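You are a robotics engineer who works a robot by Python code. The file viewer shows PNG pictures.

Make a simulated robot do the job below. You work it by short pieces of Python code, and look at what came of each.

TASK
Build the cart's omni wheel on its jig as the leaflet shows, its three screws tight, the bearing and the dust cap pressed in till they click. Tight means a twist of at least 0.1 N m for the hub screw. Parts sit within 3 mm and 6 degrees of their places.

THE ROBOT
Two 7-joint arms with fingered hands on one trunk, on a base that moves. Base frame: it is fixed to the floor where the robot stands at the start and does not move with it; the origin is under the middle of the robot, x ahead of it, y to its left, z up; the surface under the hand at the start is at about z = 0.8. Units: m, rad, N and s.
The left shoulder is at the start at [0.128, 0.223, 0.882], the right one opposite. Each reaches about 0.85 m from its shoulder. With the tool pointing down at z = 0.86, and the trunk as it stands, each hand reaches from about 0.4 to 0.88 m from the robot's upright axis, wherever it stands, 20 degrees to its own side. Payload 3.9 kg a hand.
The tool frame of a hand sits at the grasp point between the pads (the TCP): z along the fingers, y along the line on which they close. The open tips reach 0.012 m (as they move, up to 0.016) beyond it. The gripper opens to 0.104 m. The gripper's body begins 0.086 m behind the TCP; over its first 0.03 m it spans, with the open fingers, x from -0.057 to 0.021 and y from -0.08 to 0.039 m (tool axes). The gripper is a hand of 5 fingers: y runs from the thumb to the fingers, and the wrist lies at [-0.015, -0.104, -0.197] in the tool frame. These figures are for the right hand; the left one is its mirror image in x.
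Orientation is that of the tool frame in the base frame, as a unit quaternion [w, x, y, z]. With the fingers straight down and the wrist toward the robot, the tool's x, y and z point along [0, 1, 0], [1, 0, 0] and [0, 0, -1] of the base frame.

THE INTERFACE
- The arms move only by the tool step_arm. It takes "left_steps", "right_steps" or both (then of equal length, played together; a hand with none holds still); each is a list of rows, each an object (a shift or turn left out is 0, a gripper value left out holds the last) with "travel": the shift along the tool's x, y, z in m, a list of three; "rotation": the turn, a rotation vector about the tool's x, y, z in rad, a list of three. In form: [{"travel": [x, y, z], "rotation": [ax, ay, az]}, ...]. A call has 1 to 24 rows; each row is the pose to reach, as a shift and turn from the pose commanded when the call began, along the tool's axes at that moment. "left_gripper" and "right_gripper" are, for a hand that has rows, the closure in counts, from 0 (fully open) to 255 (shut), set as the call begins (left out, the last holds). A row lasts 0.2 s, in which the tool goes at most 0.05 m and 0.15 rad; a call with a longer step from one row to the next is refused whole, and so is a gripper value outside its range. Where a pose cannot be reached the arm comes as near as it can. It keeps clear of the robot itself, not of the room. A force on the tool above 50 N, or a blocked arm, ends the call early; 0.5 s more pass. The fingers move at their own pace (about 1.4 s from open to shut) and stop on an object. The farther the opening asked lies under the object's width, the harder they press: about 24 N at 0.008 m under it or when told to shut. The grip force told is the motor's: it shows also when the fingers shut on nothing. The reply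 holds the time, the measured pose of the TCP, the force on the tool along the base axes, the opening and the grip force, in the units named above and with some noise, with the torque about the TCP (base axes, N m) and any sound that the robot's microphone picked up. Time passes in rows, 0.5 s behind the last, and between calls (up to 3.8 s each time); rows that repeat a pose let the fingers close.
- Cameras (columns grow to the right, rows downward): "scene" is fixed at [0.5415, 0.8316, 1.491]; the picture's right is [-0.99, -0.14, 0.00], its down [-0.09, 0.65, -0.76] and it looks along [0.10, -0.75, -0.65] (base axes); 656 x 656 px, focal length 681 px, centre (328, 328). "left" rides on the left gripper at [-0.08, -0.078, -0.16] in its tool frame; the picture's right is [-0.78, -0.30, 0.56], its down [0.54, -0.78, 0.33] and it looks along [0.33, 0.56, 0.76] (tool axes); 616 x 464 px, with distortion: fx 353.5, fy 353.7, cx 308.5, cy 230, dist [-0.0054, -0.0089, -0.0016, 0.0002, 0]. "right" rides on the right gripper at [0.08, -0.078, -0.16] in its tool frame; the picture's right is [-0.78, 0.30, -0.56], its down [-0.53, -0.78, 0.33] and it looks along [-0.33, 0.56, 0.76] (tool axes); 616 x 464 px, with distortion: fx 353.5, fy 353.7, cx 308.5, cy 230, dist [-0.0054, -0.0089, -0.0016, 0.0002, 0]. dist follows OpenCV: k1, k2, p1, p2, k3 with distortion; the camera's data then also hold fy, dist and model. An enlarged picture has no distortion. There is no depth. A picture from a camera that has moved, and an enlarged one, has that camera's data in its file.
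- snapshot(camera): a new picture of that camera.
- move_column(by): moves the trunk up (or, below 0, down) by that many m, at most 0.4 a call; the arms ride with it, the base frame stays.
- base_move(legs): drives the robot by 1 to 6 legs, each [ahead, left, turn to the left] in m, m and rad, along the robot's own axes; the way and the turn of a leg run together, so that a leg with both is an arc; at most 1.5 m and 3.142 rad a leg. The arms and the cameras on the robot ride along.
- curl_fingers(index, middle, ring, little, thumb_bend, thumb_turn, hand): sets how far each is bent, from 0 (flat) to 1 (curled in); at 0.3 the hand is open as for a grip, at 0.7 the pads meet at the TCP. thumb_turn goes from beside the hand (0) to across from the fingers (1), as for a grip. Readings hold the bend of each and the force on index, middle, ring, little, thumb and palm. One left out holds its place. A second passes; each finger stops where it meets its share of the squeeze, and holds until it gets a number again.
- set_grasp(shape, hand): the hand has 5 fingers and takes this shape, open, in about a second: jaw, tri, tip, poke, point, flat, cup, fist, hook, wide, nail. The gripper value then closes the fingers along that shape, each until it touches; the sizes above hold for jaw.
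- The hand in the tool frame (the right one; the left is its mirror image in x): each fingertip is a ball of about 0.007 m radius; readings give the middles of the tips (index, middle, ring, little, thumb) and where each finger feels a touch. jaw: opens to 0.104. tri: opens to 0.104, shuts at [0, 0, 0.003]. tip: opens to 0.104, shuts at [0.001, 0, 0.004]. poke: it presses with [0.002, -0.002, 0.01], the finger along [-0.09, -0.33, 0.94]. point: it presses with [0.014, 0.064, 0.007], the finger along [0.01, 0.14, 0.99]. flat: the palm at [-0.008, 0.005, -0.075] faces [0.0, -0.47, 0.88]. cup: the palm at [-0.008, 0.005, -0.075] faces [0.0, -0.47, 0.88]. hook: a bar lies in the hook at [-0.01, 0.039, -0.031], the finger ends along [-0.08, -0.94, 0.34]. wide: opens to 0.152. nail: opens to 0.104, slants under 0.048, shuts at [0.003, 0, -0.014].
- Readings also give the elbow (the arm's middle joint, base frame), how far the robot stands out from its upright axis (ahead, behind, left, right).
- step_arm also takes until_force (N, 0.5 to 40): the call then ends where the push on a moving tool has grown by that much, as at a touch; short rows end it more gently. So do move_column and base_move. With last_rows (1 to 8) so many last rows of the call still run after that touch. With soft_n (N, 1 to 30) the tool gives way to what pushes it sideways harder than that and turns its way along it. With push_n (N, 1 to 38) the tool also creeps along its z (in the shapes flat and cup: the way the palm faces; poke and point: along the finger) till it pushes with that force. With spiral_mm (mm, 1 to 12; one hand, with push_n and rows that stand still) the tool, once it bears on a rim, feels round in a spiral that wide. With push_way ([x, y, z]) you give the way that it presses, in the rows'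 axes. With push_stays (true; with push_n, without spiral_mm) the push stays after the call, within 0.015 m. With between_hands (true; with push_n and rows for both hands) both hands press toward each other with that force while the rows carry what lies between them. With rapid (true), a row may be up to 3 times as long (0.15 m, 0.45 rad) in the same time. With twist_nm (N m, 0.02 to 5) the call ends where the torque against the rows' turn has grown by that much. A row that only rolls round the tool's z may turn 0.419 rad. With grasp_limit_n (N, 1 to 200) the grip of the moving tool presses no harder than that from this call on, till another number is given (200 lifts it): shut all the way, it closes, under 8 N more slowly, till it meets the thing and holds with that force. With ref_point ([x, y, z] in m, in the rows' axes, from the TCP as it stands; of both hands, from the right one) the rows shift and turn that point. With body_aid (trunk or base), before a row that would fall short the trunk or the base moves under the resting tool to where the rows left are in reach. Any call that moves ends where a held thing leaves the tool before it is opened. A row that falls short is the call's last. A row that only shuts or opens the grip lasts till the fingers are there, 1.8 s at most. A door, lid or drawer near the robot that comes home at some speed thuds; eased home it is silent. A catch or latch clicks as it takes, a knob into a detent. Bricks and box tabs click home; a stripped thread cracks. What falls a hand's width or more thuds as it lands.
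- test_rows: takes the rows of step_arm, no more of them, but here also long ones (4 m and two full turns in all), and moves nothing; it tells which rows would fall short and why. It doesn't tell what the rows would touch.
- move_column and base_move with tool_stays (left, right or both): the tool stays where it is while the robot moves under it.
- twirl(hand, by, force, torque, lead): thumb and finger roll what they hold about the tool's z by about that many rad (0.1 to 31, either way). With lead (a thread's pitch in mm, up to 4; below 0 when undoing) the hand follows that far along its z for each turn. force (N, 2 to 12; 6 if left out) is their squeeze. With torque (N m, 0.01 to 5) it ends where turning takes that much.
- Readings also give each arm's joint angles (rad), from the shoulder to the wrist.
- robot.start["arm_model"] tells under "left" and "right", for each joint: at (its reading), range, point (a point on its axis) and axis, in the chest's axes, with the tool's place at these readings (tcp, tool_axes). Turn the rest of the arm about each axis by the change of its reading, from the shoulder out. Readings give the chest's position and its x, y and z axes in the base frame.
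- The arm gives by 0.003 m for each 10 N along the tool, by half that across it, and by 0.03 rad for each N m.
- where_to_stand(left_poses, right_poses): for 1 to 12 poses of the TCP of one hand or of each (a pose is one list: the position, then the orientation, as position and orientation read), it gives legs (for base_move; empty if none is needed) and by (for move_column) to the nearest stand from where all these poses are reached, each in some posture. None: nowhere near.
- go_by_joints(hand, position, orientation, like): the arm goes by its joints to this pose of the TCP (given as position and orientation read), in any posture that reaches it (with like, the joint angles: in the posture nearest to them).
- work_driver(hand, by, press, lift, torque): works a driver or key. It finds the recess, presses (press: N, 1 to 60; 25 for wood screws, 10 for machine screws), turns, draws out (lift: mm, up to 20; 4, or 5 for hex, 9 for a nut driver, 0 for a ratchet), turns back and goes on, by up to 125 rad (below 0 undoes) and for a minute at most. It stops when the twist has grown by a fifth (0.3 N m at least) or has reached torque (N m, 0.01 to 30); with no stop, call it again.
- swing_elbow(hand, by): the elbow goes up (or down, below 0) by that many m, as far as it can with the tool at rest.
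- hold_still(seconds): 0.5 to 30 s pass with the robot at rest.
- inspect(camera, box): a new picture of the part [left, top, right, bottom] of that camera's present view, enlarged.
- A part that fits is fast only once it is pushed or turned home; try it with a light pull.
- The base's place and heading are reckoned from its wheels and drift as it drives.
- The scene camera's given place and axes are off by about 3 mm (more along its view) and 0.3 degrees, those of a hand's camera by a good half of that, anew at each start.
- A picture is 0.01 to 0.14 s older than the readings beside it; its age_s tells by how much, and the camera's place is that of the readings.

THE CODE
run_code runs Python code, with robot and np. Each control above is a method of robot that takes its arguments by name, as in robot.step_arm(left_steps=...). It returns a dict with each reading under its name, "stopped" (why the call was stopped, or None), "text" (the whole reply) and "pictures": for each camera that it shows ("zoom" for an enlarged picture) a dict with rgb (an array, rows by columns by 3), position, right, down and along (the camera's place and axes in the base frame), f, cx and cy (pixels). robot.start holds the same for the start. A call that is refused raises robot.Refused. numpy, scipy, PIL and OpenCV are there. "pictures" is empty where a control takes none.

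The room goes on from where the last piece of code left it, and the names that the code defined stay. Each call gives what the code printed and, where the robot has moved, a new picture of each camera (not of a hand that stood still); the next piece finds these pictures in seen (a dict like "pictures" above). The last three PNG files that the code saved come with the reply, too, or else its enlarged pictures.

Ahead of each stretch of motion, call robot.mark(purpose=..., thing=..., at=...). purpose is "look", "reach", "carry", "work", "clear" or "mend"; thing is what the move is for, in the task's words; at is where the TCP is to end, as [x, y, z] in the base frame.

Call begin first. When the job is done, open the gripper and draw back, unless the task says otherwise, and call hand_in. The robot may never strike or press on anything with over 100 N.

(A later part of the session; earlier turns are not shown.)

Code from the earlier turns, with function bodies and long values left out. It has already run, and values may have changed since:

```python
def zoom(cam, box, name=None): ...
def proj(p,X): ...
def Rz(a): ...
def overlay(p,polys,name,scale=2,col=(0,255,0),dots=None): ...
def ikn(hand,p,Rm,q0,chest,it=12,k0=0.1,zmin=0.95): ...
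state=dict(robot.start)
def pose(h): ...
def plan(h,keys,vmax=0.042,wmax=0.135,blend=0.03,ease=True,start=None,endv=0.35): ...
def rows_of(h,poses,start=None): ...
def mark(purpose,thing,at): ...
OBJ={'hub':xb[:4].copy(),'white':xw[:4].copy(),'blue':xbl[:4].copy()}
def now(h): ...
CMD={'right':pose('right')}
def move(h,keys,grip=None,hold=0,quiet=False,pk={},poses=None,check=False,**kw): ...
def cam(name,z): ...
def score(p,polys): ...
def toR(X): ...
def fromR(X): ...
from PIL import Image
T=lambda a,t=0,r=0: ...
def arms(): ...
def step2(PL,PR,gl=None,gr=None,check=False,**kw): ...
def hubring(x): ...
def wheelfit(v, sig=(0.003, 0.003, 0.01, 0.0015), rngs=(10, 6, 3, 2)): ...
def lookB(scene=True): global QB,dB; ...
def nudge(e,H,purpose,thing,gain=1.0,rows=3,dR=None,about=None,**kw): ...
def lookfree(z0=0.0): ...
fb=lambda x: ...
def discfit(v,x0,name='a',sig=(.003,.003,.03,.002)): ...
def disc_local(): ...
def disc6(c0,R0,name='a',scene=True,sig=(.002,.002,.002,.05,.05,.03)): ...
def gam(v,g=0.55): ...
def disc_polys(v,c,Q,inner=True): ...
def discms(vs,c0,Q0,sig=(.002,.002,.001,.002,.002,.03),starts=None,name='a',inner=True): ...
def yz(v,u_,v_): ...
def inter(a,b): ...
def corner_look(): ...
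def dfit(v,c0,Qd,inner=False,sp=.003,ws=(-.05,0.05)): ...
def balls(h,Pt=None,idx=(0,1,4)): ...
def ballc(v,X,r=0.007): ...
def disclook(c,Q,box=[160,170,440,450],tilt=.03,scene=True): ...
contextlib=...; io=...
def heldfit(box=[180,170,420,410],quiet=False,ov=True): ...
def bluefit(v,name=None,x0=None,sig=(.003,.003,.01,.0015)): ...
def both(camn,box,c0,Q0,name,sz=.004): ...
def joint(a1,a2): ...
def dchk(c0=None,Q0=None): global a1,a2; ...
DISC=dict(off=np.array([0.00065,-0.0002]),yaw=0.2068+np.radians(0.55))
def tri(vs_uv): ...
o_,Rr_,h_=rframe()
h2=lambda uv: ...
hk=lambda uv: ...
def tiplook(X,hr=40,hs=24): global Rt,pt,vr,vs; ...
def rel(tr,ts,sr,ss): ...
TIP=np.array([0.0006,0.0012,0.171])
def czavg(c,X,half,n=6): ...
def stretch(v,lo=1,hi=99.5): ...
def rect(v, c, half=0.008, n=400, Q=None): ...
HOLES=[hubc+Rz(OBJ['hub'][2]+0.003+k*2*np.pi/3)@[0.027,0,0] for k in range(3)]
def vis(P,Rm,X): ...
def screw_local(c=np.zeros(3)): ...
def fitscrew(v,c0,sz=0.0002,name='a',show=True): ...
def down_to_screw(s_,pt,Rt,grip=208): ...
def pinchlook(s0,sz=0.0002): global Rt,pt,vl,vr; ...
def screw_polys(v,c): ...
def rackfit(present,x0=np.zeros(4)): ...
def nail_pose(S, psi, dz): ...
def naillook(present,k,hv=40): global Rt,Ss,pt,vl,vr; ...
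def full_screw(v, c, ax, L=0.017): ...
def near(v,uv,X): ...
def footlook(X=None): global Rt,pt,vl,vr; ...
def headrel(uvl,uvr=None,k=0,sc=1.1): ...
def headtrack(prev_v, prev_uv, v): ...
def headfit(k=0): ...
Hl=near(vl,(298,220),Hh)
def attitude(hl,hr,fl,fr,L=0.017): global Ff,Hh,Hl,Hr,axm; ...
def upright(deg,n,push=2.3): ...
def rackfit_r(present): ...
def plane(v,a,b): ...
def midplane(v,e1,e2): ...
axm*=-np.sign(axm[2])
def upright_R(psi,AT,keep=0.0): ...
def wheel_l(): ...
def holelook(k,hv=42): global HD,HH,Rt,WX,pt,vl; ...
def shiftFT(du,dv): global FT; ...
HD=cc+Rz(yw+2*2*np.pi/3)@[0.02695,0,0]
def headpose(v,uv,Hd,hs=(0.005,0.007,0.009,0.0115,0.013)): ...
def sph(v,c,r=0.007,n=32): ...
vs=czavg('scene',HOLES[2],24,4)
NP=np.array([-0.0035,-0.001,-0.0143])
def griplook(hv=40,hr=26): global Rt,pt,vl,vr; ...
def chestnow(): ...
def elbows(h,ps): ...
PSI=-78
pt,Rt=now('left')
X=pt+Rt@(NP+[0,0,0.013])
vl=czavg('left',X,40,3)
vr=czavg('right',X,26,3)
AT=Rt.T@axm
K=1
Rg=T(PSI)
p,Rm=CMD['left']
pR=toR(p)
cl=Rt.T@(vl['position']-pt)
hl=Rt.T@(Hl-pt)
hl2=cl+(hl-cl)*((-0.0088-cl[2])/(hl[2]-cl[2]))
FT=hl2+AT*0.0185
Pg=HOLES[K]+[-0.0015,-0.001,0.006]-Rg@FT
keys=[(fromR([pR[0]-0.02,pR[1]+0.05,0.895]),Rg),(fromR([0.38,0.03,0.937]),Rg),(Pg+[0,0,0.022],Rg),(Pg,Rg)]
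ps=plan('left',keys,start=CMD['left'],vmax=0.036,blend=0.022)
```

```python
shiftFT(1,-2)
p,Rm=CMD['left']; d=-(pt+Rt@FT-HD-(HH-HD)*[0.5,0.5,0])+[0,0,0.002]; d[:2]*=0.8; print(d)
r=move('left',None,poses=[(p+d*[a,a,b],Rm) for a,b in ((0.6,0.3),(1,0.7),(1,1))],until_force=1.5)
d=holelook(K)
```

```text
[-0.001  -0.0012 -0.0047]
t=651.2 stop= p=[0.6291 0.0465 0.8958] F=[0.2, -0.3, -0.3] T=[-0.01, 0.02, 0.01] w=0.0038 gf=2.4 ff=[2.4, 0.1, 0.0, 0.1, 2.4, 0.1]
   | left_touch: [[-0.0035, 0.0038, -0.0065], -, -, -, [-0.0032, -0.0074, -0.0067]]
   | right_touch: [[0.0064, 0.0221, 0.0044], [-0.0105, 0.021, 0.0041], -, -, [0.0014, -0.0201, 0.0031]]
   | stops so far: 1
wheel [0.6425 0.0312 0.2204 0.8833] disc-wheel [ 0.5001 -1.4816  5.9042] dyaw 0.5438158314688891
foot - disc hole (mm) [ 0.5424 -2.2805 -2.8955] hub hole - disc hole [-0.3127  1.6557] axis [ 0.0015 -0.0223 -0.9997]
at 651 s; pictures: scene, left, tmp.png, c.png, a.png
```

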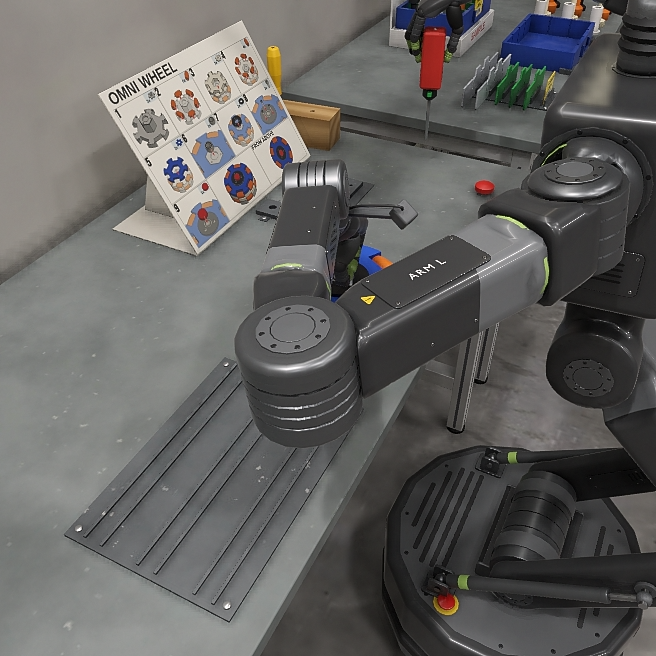

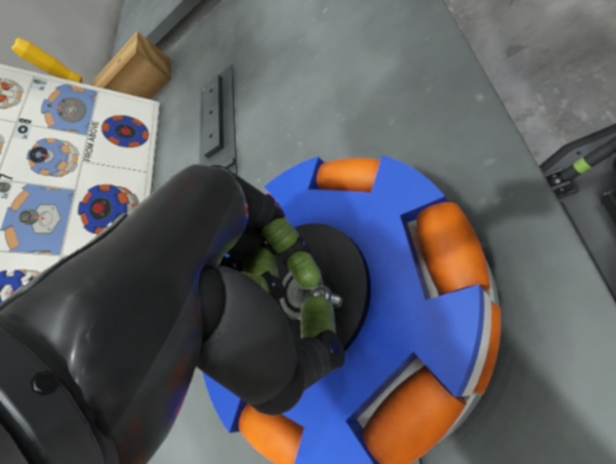

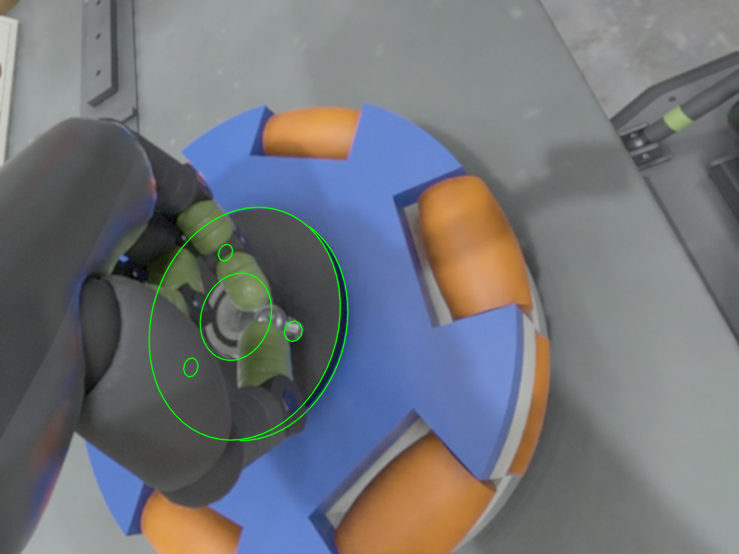

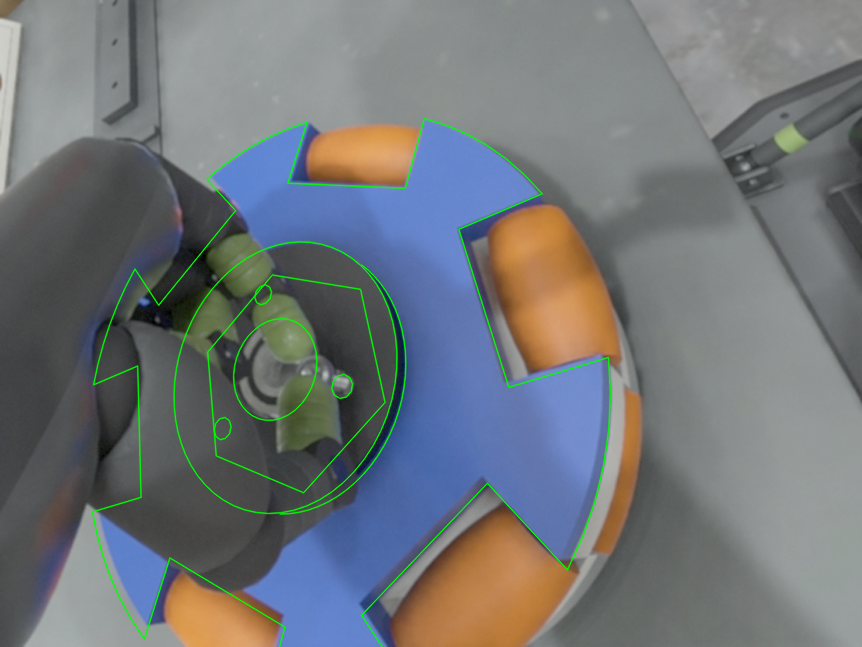

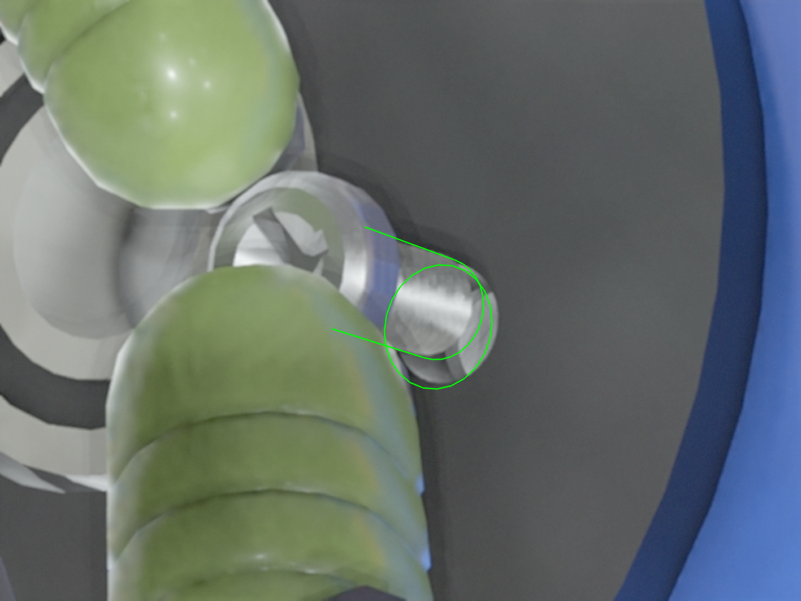

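```python
for i in range(3): d=holelook(K)
```

```text
wheel [0.6426 0.0317 0.223  0.8839] disc-wheel [ 0.289  -1.5588  5.9181] dyaw 0.651678864417046
foot - disc hole (mm) [ 0.7389 -2.621  -3.4228] hub hole - disc hole [-0.0652  1.7682] axis [ 0.0015 -0.0223 -0.9997]
wheel [0.6426 0.0318 0.2236 0.884 ] disc-wheel [ 0.1983 -1.2585  5.9295] dyaw 1.2260790318968906
foot - disc hole (mm) [ 1.0031 -2.8293 -3.5556] hub hole - disc hole [0.2206 1.6549] axis [ 0.0015 -0.0223 -0.9997]
wheel [0.6425 0.0316 0.2223 0.8838] disc-wheel [ 0.3365 -1.3242  5.9034] dyaw 0.9242466858647302
foot - disc hole (mm) [ 0.7978 -2.6968 -3.3512] hub hole - disc hole [-0.0195  1.6218] axis [ 0.0015 -0.0223 -0.9997]
at 651 s; pictures: tmp.png, c.png, a.png
```

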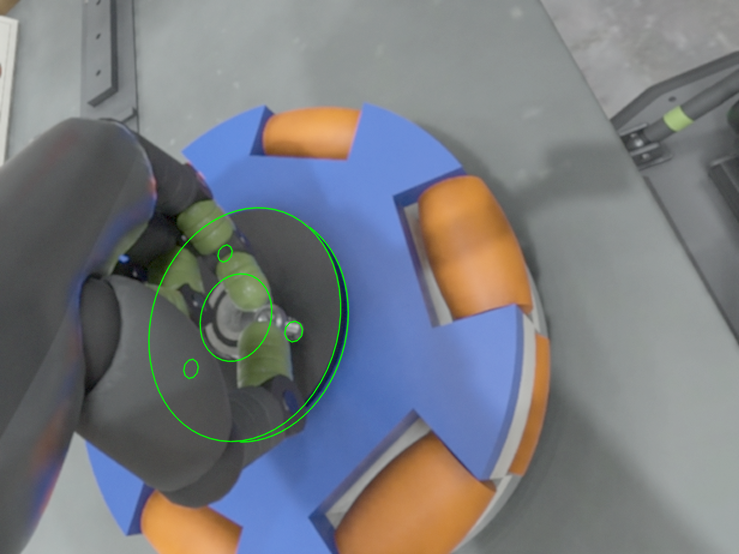

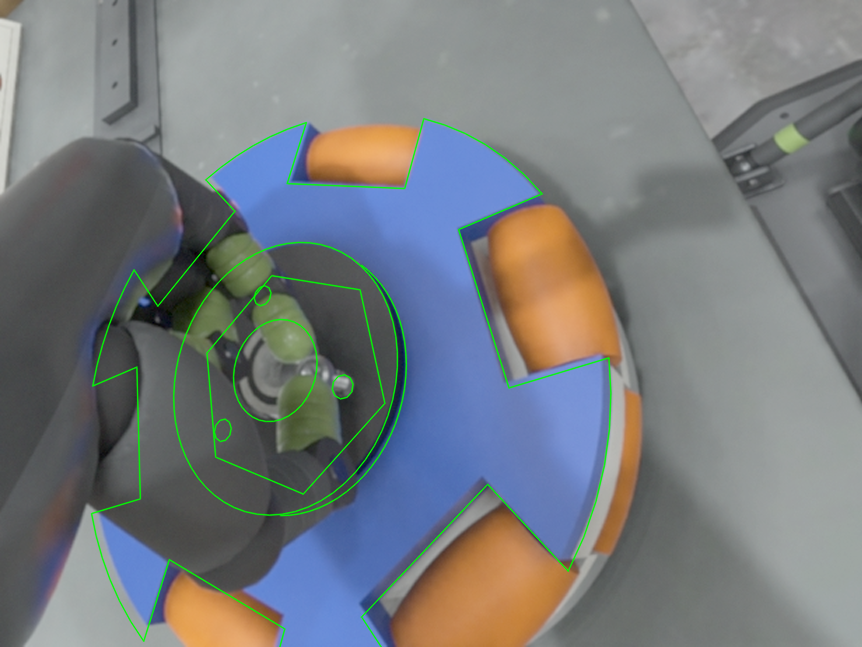

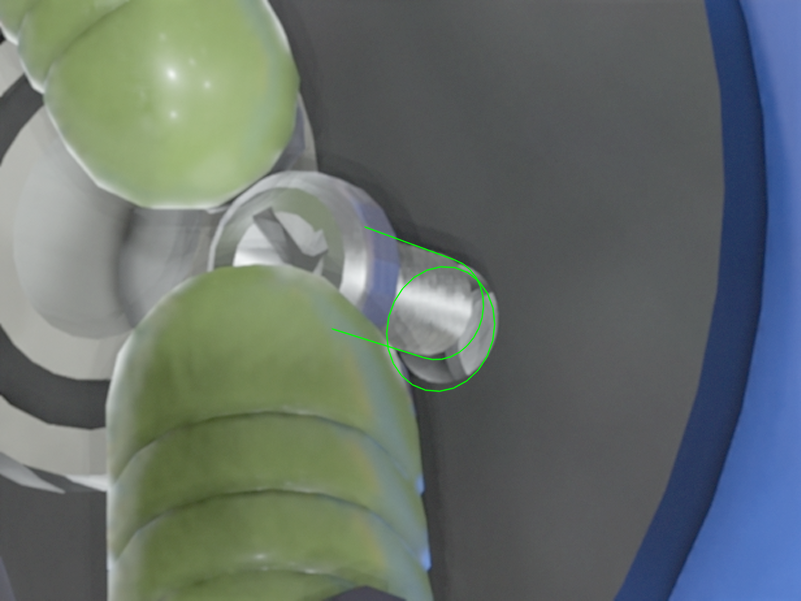

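```python
WX0=np.array([0.6435,0.0275,0.2094,0.8802])
def wheel_l():
    v=cam('left',zoom('left',[150,90,616,441])); best=None
    for dx,dy,dz in ((0,0,0),(0,-.001,-.001),(.001,0,0),(-.001,0,0),(0,.001,0)):
        x,f=bluefit(v,x0=WX0+[dx,dy,0,dz],sig=(.004,.004,.005,.002)); s=score(dict(v),f(x))
        if best is None or s>best[0]: best=(s,x)
    x=best[1]
    with contextlib.redirect_stdout(io.StringIO()) as s_:
        cc,QQ=discms([v],np.r_[x[:2]+DISC['off'],x[3]+0.006],Rz(x[2]+0.0096),sig=(.001,.001,.0002,.0005,.0005,.02),starts=[(0,0,0)],name='tmp',inner=False)
    overlay(gam(v),disc_polys(v,cc,QQ,False)+f(x),'c.png',1.4); yw=np.arctan2(QQ[1,0],QQ[0,0])
    print('wheel',x,'disc-wheel',(cc-np.r_[x[:2],x[3]])*1e3,'dyaw',np.degrees(yw-x[2]))
    return x,cc,yw
d=holelook(K)
```

```text
wheel [0.6428 0.0281 0.2109 0.8801] disc-wheel [ 0.7976 -0.1095  5.9694] dyaw 2.5536112476674195
foot - disc hole (mm) [ 0.3626 -0.0214  0.2411] hub hole - disc hole [0.0756 0.9342] axis [ 0.0015 -0.0223 -0.9997]
at 651 s; pictures: tmp.png, c.png, a.png
```

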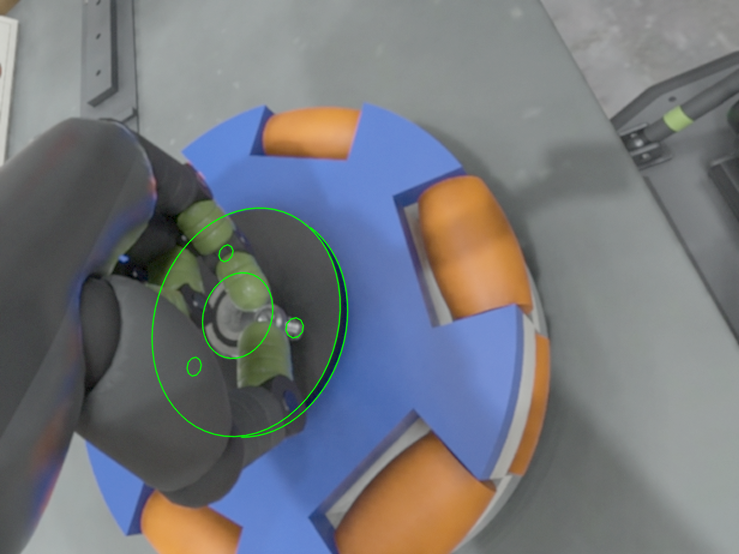

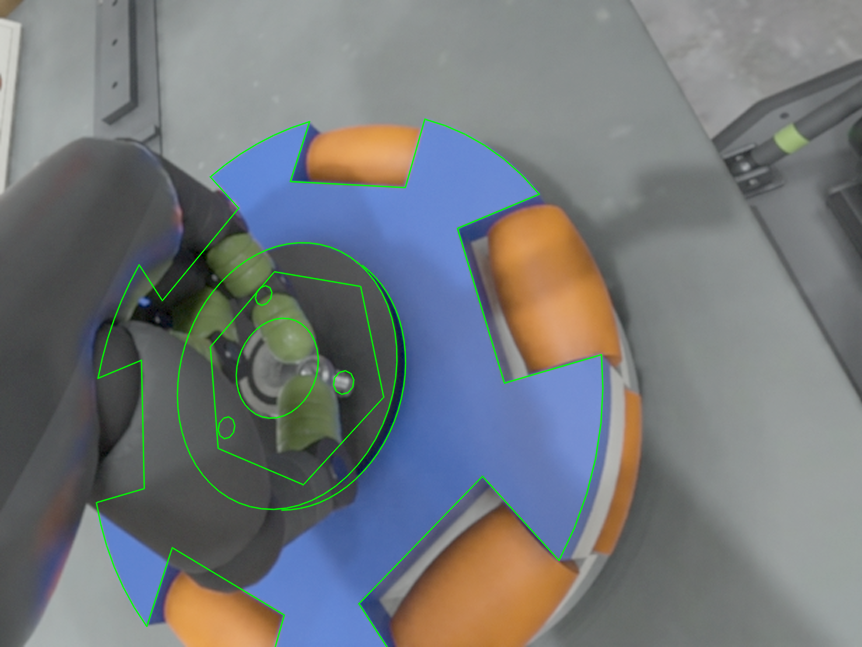

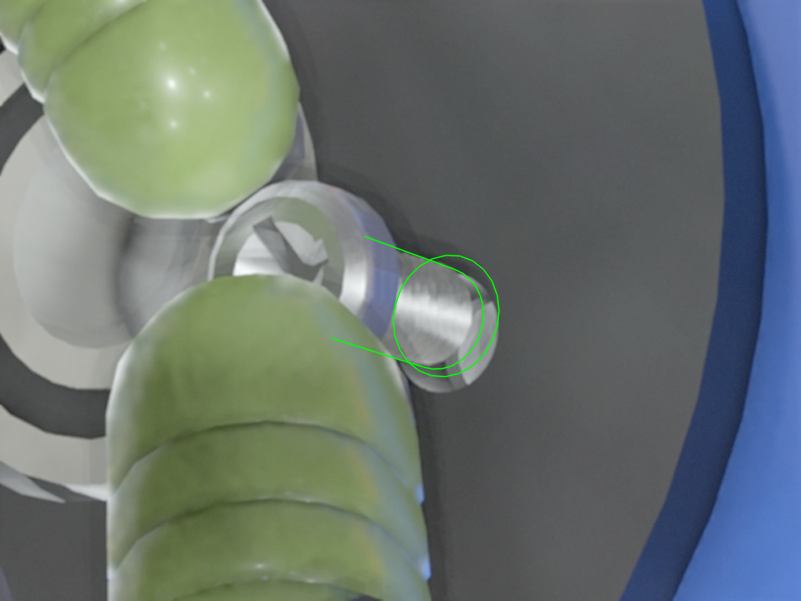

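```python
p,Rm=CMD['left']; d=np.array([0.0001,0.0009,-0.0035])
r=move('left',None,poses=[(p+d*[a,a,b],Rm) for a,b in ((1,0.0),(1,0.25),(1,0.6),(1,1))],until_force=1.5)
d=holelook(K); print(state['left_fingertips'][0],state['left_fingertips'][4],state.get('left_touch'))
```

```text
t=652.3 stop= p=[0.6297 0.0468 0.8911] F=[1.0, 0.5, -0.1] T=[-0.01, 0.02, 0.03] w=0.0038 gf=2.9 ff=[2.4, 0.0, 0.1, 0.0, 2.4, 0.0]
   | left_touch: [[-0.0025, 0.0032, -0.0066], -, -, -, [-0.0032, -0.0077, -0.0073]]
   | right_touch: [[0.0056, 0.0216, 0.0036], [-0.0116, 0.0212, 0.0043], -, -, [0.0002, -0.0207, 0.003]]
   | stops so far: 1
wheel [0.6421 0.0288 0.2094 0.8795] disc-wheel [0.8302 0.105  5.9486] dyaw 0.8985893776366122
foot - disc hole (mm) [ 0.1114  0.0433 -3.491 ] hub hole - disc hole [-0.5183  0.1803] axis [ 0.0031 -0.0247 -0.9997]
[-0.0039, 0.0071, -0.0131] [-0.0038, -0.0132, -0.015] [[-0.0025, 0.0032, -0.0066], None, None, None, [-0.0032, -0.0077, -0.0073]]
at 652 s; pictures: scene, left, tmp.png, c.png, a.png
```

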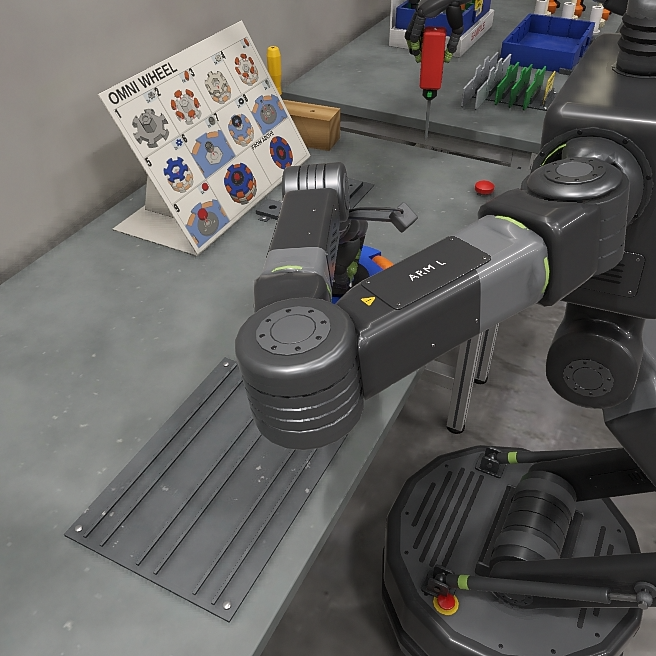

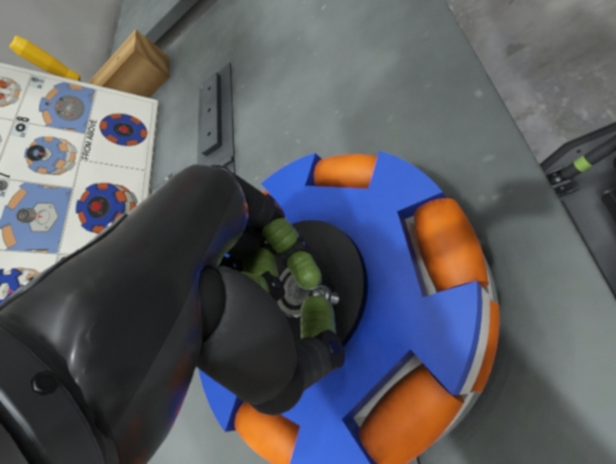

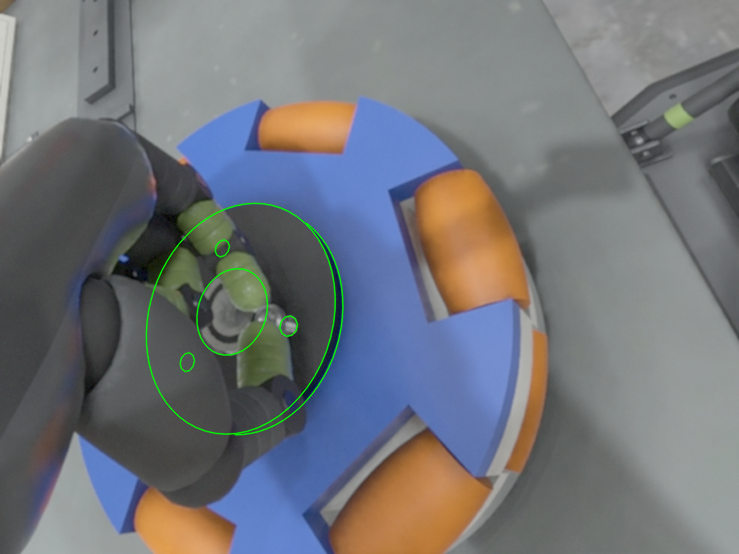

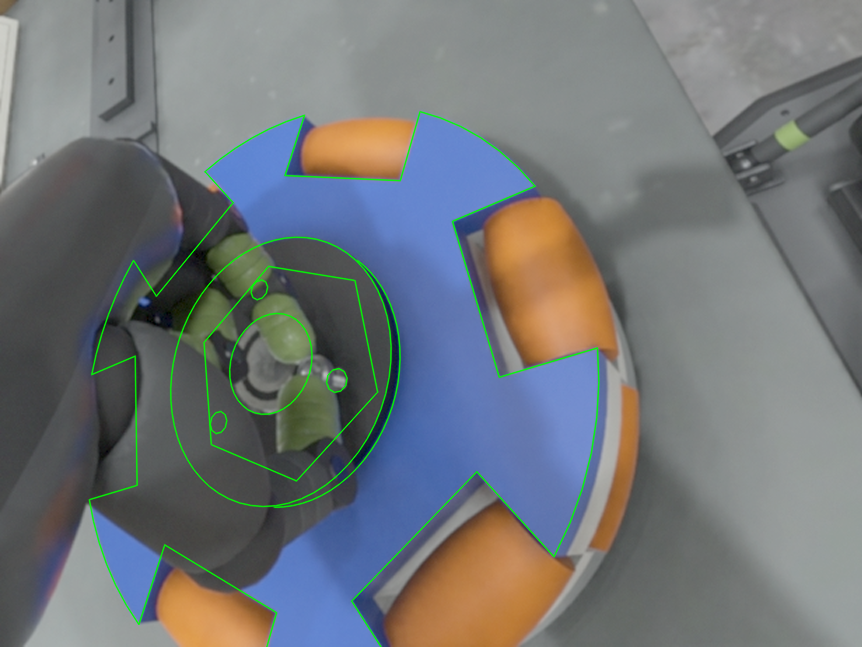

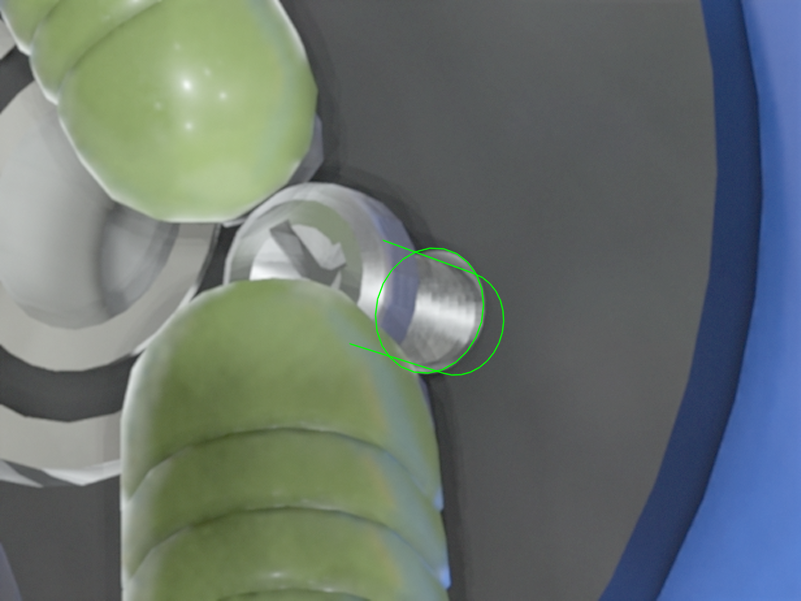

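```python
p,Rm=CMD['left']; d=np.array([-0.0003,0.0001,-0.0052])
r=move('left',None,poses=[(p+d*[a,a,b],Rm) for a,b in ((1,0.25),(1,0.5),(1,0.8),(1,1))],until_force=2)
d=holelook(K); print(state['left_fingertips'][0],state['left_fingertips'][4],state.get('left_touch'))
SCp=cam('scene',robot.snapshot(camera='scene')['pictures']['scene'])['position']; HUB=np.r_[OBJ['hub'][:2],0.895]
def segd(a,b,c,d_):
    s=np.linspace(0,1,25)[:,None]; A=a+(b-a)*s; B=c+(d_-c)*np.linspace(0,1,80)[:,None]
    return np.linalg.norm(A[:,None]-B[None],axis=2).min()
res=[]
p,Rm=CMD['left']
for x in (0.38,0.44,0.5,0.56):
  for y in (0.33,0.38,0.44,0.5):
    for z in (0.93,0.98):
      for psi in (-40,-60,-80):
        P_=fromR([x,y,z]); R_=T(psi); q=np.array(state['left_joint angles'])
        for Pq,Rq in plan('left',[(p+[0,0,0.04],Rm),(P_,R_)],start=CMD['left']): q,e,pts=ikn('left',Pq,Rq,q,chestnow())
        cl=min(segd(pts[i],pts[j],SCp,HUB) for i,j in ((1,3),(3,5))); cl2=segd(pts[5],P_,SCp,HUB); C_=P_+R_@[-0.08,-0.078,-0.16]
        w=R_.T@(HUB-C_); u=308+353*(w@[-0.78,-0.30,0.56])/(w@[0.33,0.56,0.76]); v=230+353*(w@[0.54,-0.78,0.33])/(w@[0.33,0.56,0.76])
        if e<0.002 and 340<u<590 and 30<v<430: res.append((round(min(cl,cl2,segd(C_,C_,SCp,HUB)+0.02),3),x,y,z,psi,int(u),int(v),round(np.linalg.norm(w),2),toR(pts[3]).round(2)))
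res.sort(key=lambda a:-a[0])
for a in res[:14]: print(a)
```

```text
t=653.6 stop= p=[0.6292 0.0476 0.8871] F=[-0.1, -0.1, -0.4] T=[-0.02, -0.01, 0.05] w=0.0036 gf=2.8 ff=[2.5, 0.1, 0.0, 0.1, 2.4, 0.1]
   | left_touch: [[-0.004, 0.0033, -0.0071], -, -, -, [-0.006, -0.0074, -0.0075]]
   | right_touch: [[0.0064, 0.0216, 0.0039], [-0.0109, 0.0209, 0.0043], -, -, [0.0016, -0.0201, 0.0029]]
   | stops so far: 1
wheel [0.6431 0.0282 0.2096 0.8818] disc-wheel [ 0.7894 -0.0008  5.9614] dyaw 0.254595294967553
foot - disc hole (mm) [ 0.5708 -0.0868 -7.4345] hub hole - disc hole [-0.7006  0.0812] axis [ 0.0048 -0.0264 -0.9996]
[-0.0039, 0.0071, -0.0131] [-0.0028, -0.0118, -0.0154] [[-0.004, 0.0033, -0.0071], None, None, None, [-0.006, -0.0074, -0.0075]]
(np.float64(0.068), 0.44, 0.38, 0.98, -80, 398, 31, np.float64(0.4), array([0.14, 0.53, 1.12]))
(np.float64(0.063), 0.44, 0.33, 0.98, -80, 413, 63, np.float64(0.36), array([0.15, 0.53, 1.12]))
(np.float64(0.059), 0.38, 0.38, 0.98, -80, 344, 67, np.float64(0.41), array([0.08, 0.55, 1.13]))
(np.float64(0.055), 0.44, 0.33, 0.98, -60, 511, 49, np.float64(0.34), array([0.12, 0.54, 1.12]))
(np.float64(0.051), 0.38, 0.33, 0.93, -60, 411, 31, np.float64(0.31), array([0.06, 0.55, 1.12]))
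(np.float64(0.049), 0.38, 0.33, 0.98, -80, 355, 100, np.float64(0.37), array([0.1 , 0.54, 1.12]))
(np.float64(0.048), 0.38, 0.38, 0.98, -60, 432, 30, np.float64(0.38), array([0.05, 0.55, 1.13]))
(np.float64(0.035), 0.38, 0.33, 0.98, -60, 431, 75, np.float64(0.35), array([0.07, 0.55, 1.13]))
(np.float64(0.017), 0.38, 0.33, 0.98, -40, 525, 71, np.float64(0.32), array([0.05, 0.55, 1.13]))
at 654 s; pictures: scene, left, tmp.png, c.png, a.png
```

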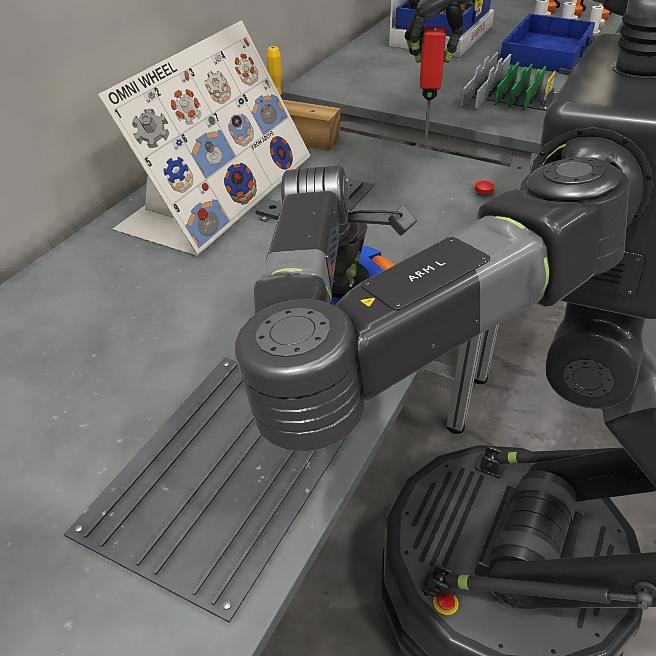

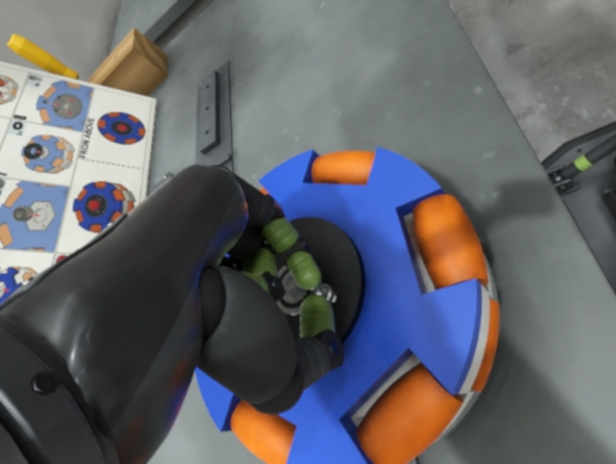

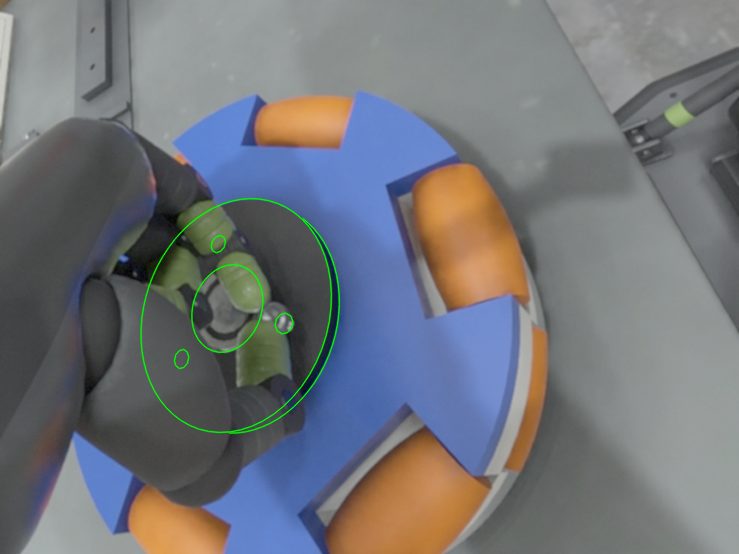

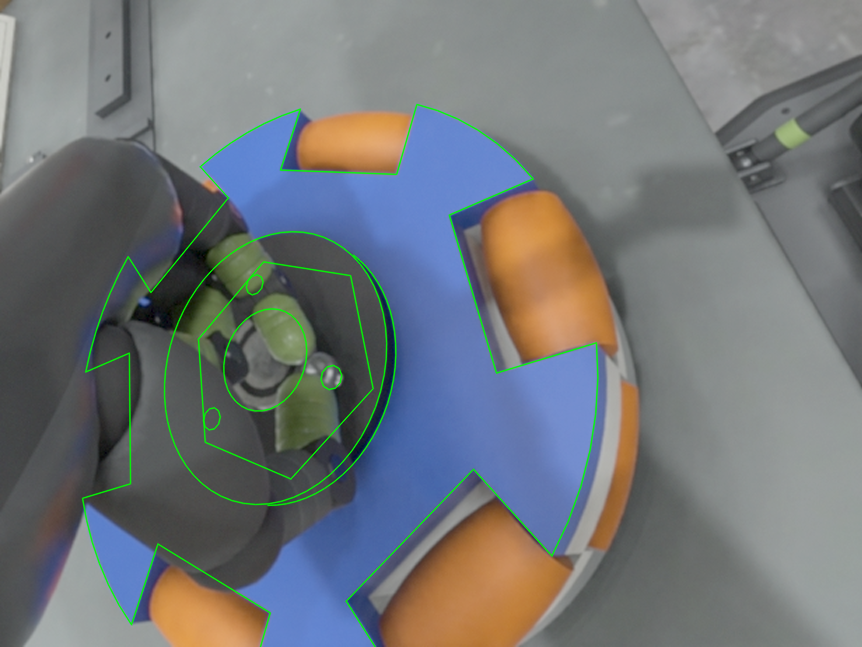

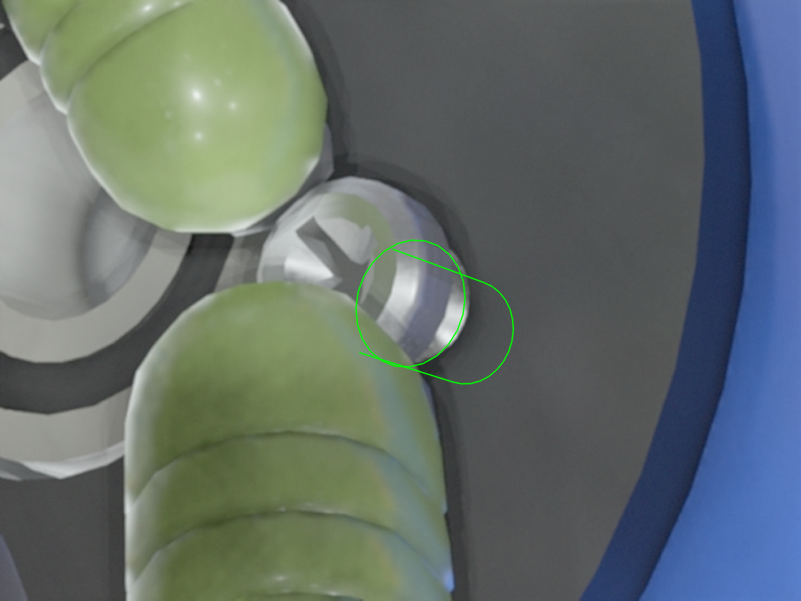

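```python
p,Rm=CMD['left']
PL=fromR([0.45,0.34,0.985])
pl=[(p+[0,0,0.0005],Rm)]+plan('left',[(p+[0,0,0.04],Rm),(PL,T(-80))],start=CMD['left'],blend=0.02)
CMD['right']=pose('right'); pr0,Rr0=CMD['right']; print(toR(pr0),TIP)
RD=T(45); HT=[np.array(h_)+[0,0,0.009] for h_ in HOLES]
PD=HT[2]+[0,0,0.016]-RD@TIP
pr_=plan('right',[(fromR([0.39,-0.2,1.10]),T(32)),(PD+[0,0,0.012]+Rr_@[0.003,-0.03,0],RD),(PD,RD)],start=CMD['right'],vmax=0.04)
print(len(pl),len(pr_)); print(elbows('right',pr_))
n0=3
PLs=pl[n0:]; n=max(len(PLs),len(pr_)); PLs+= [PLs[-1]]*(n-len(PLs)); PRs=pr_+[pr_[-1]]*(n-len(pr_))
print(robot.test_rows(left_steps=rows_of('left',pl+[pl[-1]]*(n+n0-len(pl)),CMD['left']),right_steps=rows_of('right',[CMD['right']]*n0+PRs,CMD['right']))['text'][:300])
```

```text
[ 0.4196 -0.4203  1.0273] [0.0006 0.0012 0.171 ]
10 15
(array([[ 0.056, -0.552,  1.13 ,  0.   ],
       [ 0.069, -0.551,  1.137,  0.   ],
       [ 0.087, -0.548,  1.147,  0.   ],
       [ 0.108, -0.543,  1.158,  0.   ],
       [ 0.133, -0.534,  1.172,  0.   ],
       [ 0.158, -0.522,  1.187,  0.   ],
       [ 0.184, -0.507,  1.202,  0.   ],
       [ 0.21 , -0.487,  1.216,  0.   ],
       [ 0.236, -0.462,  1.229,  0.   ],
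       [ 0.259, -0.433,  1.242,  0.   ],
       [ 0.28 , -0.401,  1.254,  0.   ],
       [ 0.297, -0.365,  1.264,  0.   ],
       [ 0.31 , -0.329,  1.271,  0.   ],
       [ 0.318, -0.301,  1.273,  0.   ],
       [ 0.321, -0.288,  1.274,  0.   ]]), array([ 2.1313,  0.2519, -1.4915,  1.9918,  1.5198, -1.2121,  1.0749]))
every row is in reach
left fingertips at the last pose, as now bent (base frame): [[0.807, 0.195, 0.996], [0.82, 0.203, 1.037], [0.837, 0.204, 1.044], [0.85, 0.203, 1.05], [0.812, 0.213, 0.998]]
right fingertips at the last pose, as now bent (base frame): [[0.657, 0.021, 1.079], [0.665, 0.006, 1.078
at 654 s; pictures: scene
```

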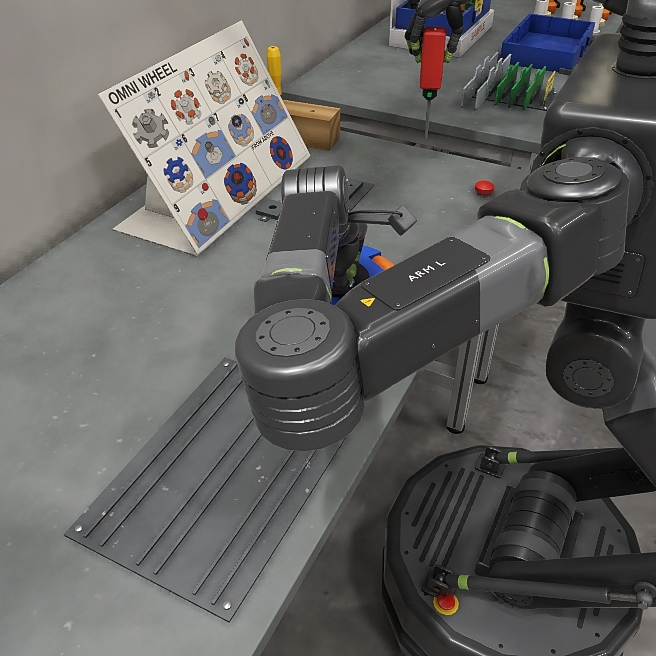

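```python
mark('clear','third screw',PL)
r=move('left',None,poses=pl[:n0],grip=205,quiet=True)
mark('carry','power driver to the first screw',PD-[0,0,0.016])
r=step2(PLs,PRs)
arms()
def tl3(X,hr=36,hl=30,hs=24):
    global vr,vl,vs,pt,Rt
    pt,Rt=now('right')
    vr=czavg('right',X,hr,2); vl=czavg('left',X,hl,2); vs=czavg('scene',X,hs,2)
    tw=pt+Rt@TIP
    for v,nm in((vr,'a'),(vl,'b'),(vs,'c')): Image.fromarray(gam(v)['rgb']).save(nm+'.png')
    print('tip predicted',tw,proj(vr,tw),proj(vl,tw),proj(vs,tw))
tl3(HT[2]+[0,0,0.006])
```

```text
t=659.7 stop= p=[0.6372 0.0063 1.0799] F=[-0.5, 0.4, -3.0] T=[0.0, 0.04, -0.03] w=0.031 gf=23.6 ff=[14.0, 7.3, 0.1, 0.0, 21.3, 0.0]
   | right_touch: [[0.0063, 0.022, 0.0044], [-0.0112, 0.0213, 0.0043], -, -, [0.0008, -0.0203, 0.0036]]
   | stops so far: 1
   L [0.8132, 0.2016, 0.9828] [0.5, -0.1, -0.2] 0.0201 [0.0, 0.0, 0.0, 0.0, 0.1, 0.0] None
left q [1.616, 1.251, -1.337, 1.602, 2.122, -1.433, -1.03] elbow B [0.297 0.343 1.123] tcp B [0.587 0.157 0.983]
right q [2.227, 0.264, -1.573, 2.0, 1.58, -1.122, 1.073] elbow B [ 0.447 -0.471  1.296] tcp B [ 0.483 -0.084  1.08 ]
tip predicted [0.6383 0.0051 0.9104] [[351.624  212.2148]] [[266.9423 175.3726]] [[322.6163 258.9537]]
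at 660 s; pictures: scene, right, left, a.png, b.png, c.png
```

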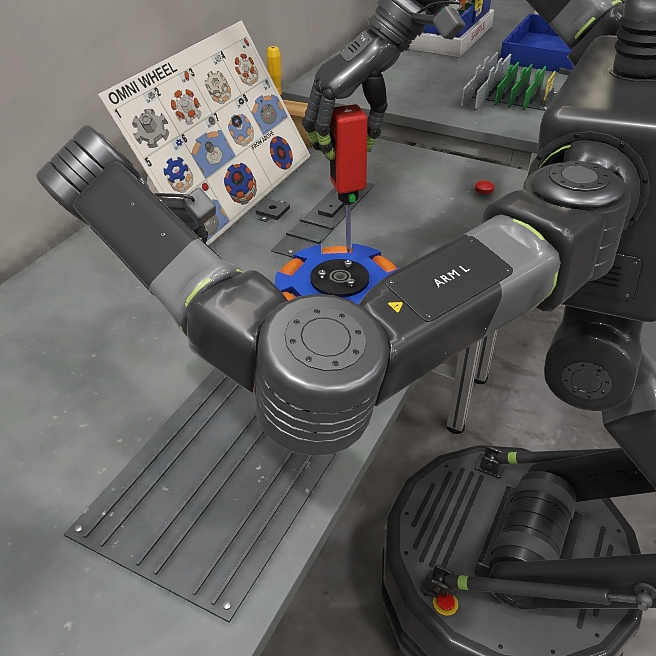

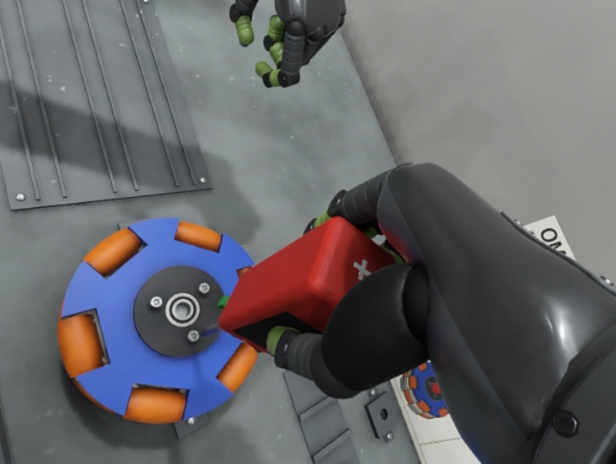

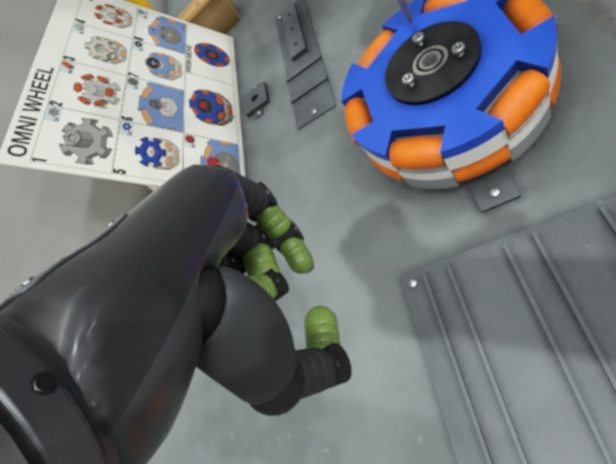

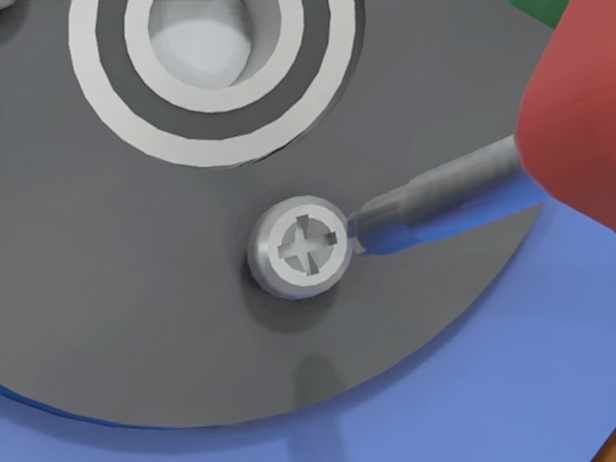

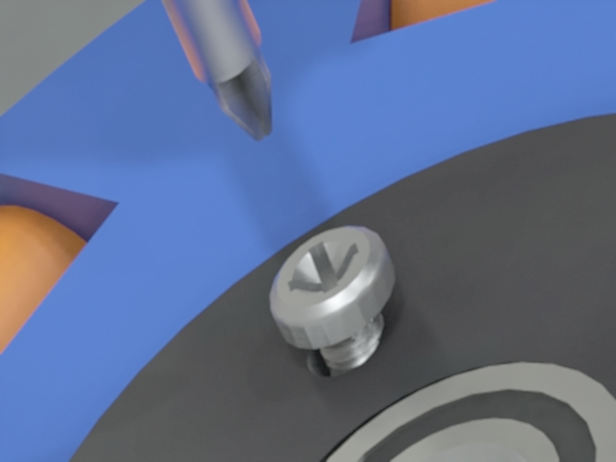

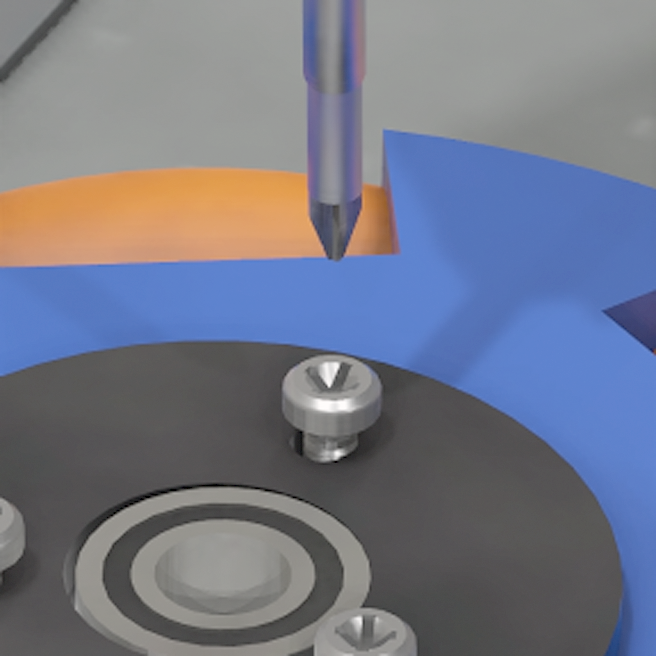

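```python
def rel3(t,s):
    vs_=[v for v in (vr,vl,vs)]
    tp,e1=tri([(v,u) for v,u in zip(vs_,t) if u]); sc,e2=tri([(v,u) for v,u in zip(vs_,s) if u])
    # relative solve: each camera's own offset drops out
    A=[];b=[]
    for v,ut,us in zip(vs_,t,s):
        if not(ut and us): continue
        u0=proj(v,sc)[0]; J=np.array([(proj(v,sc+np.eye(3)[i]*0.005)[0]-u0)/0.005 for i in range(3)]).T; k=np.linalg.norm(J[0])
        A.append(J/k); b.append((np.array(ut)-np.array(us))/k)
    d,res,_,_=np.linalg.lstsq(np.vstack(A),np.concatenate(b),rcond=None)
    print('tip',tp,e1,'tool',Rt.T@(tp-pt),'\nscrew',sc,e2,'\ntip-screw mm',(tp-sc)*1e3,'relative',d*1e3,'resid',(np.vstack(A)@d-np.concatenate(b))*1e3); return d,sc
d,sc=rel3([(352,236),(260,137),(335,260)],[(307,245),(324,266),(331,376)])
print(HT[2])
```

```text
tip [0.6368 0.0031 0.9107] [0.04, 1.38, 1.4] tool [-0.0005 -0.001   0.1707] 
screw [0.6367 0.0039 0.8957] [0.28, 1.23, 1.31] 
tip-screw mm [ 0.0398 -0.7325 15.0128] relative [ 0.0377 -0.817  15.1597] resid [ 0.203   0.0936  0.4575  0.1562 -0.1119 -0.2504]
[0.6367 0.0049 0.8953]
at 660 s; pictures: none, as the robot has not moved
```

```python
p,Rm=CMD['right']; dl=-d*[0.8,0.8,0]
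mark('work','first screw',p+dl-[0,0,0.0225])
r=move('right',None,poses=[(p+dl*a-[0,0,z],Rm) for a,z in ((0.6,0.005),(1,0.010),(1,0.013),(1,0.015),(1,0.017),(1,0.0185),(1,0.020))],until_force=3)
tl3(HT[2]+[0,0,0.002])
```

```text
t=661.4 stop= p=[0.6367 0.0049 1.0628] F=[-0.1, -0.3, -2.4] T=[0.05, -0.03, -0.03] w=0.031 gf=24.4 ff=[14.2, 7.5, 0.0, 0.0, 21.3, 0.0]
   | right_touch: [[0.0063, 0.0226, 0.0045], [-0.0113, 0.0211, 0.0043], -, -, [0.0013, -0.0197, 0.0029]]
   | stops so far: 1
tip predicted [0.6378 0.0047 0.8919] [[309.0964 237.6441]] [[323.2676 292.6751]] [[324.3619 369.5824]]
at 661 s; pictures: scene, right, a.png, b.png, c.png
```

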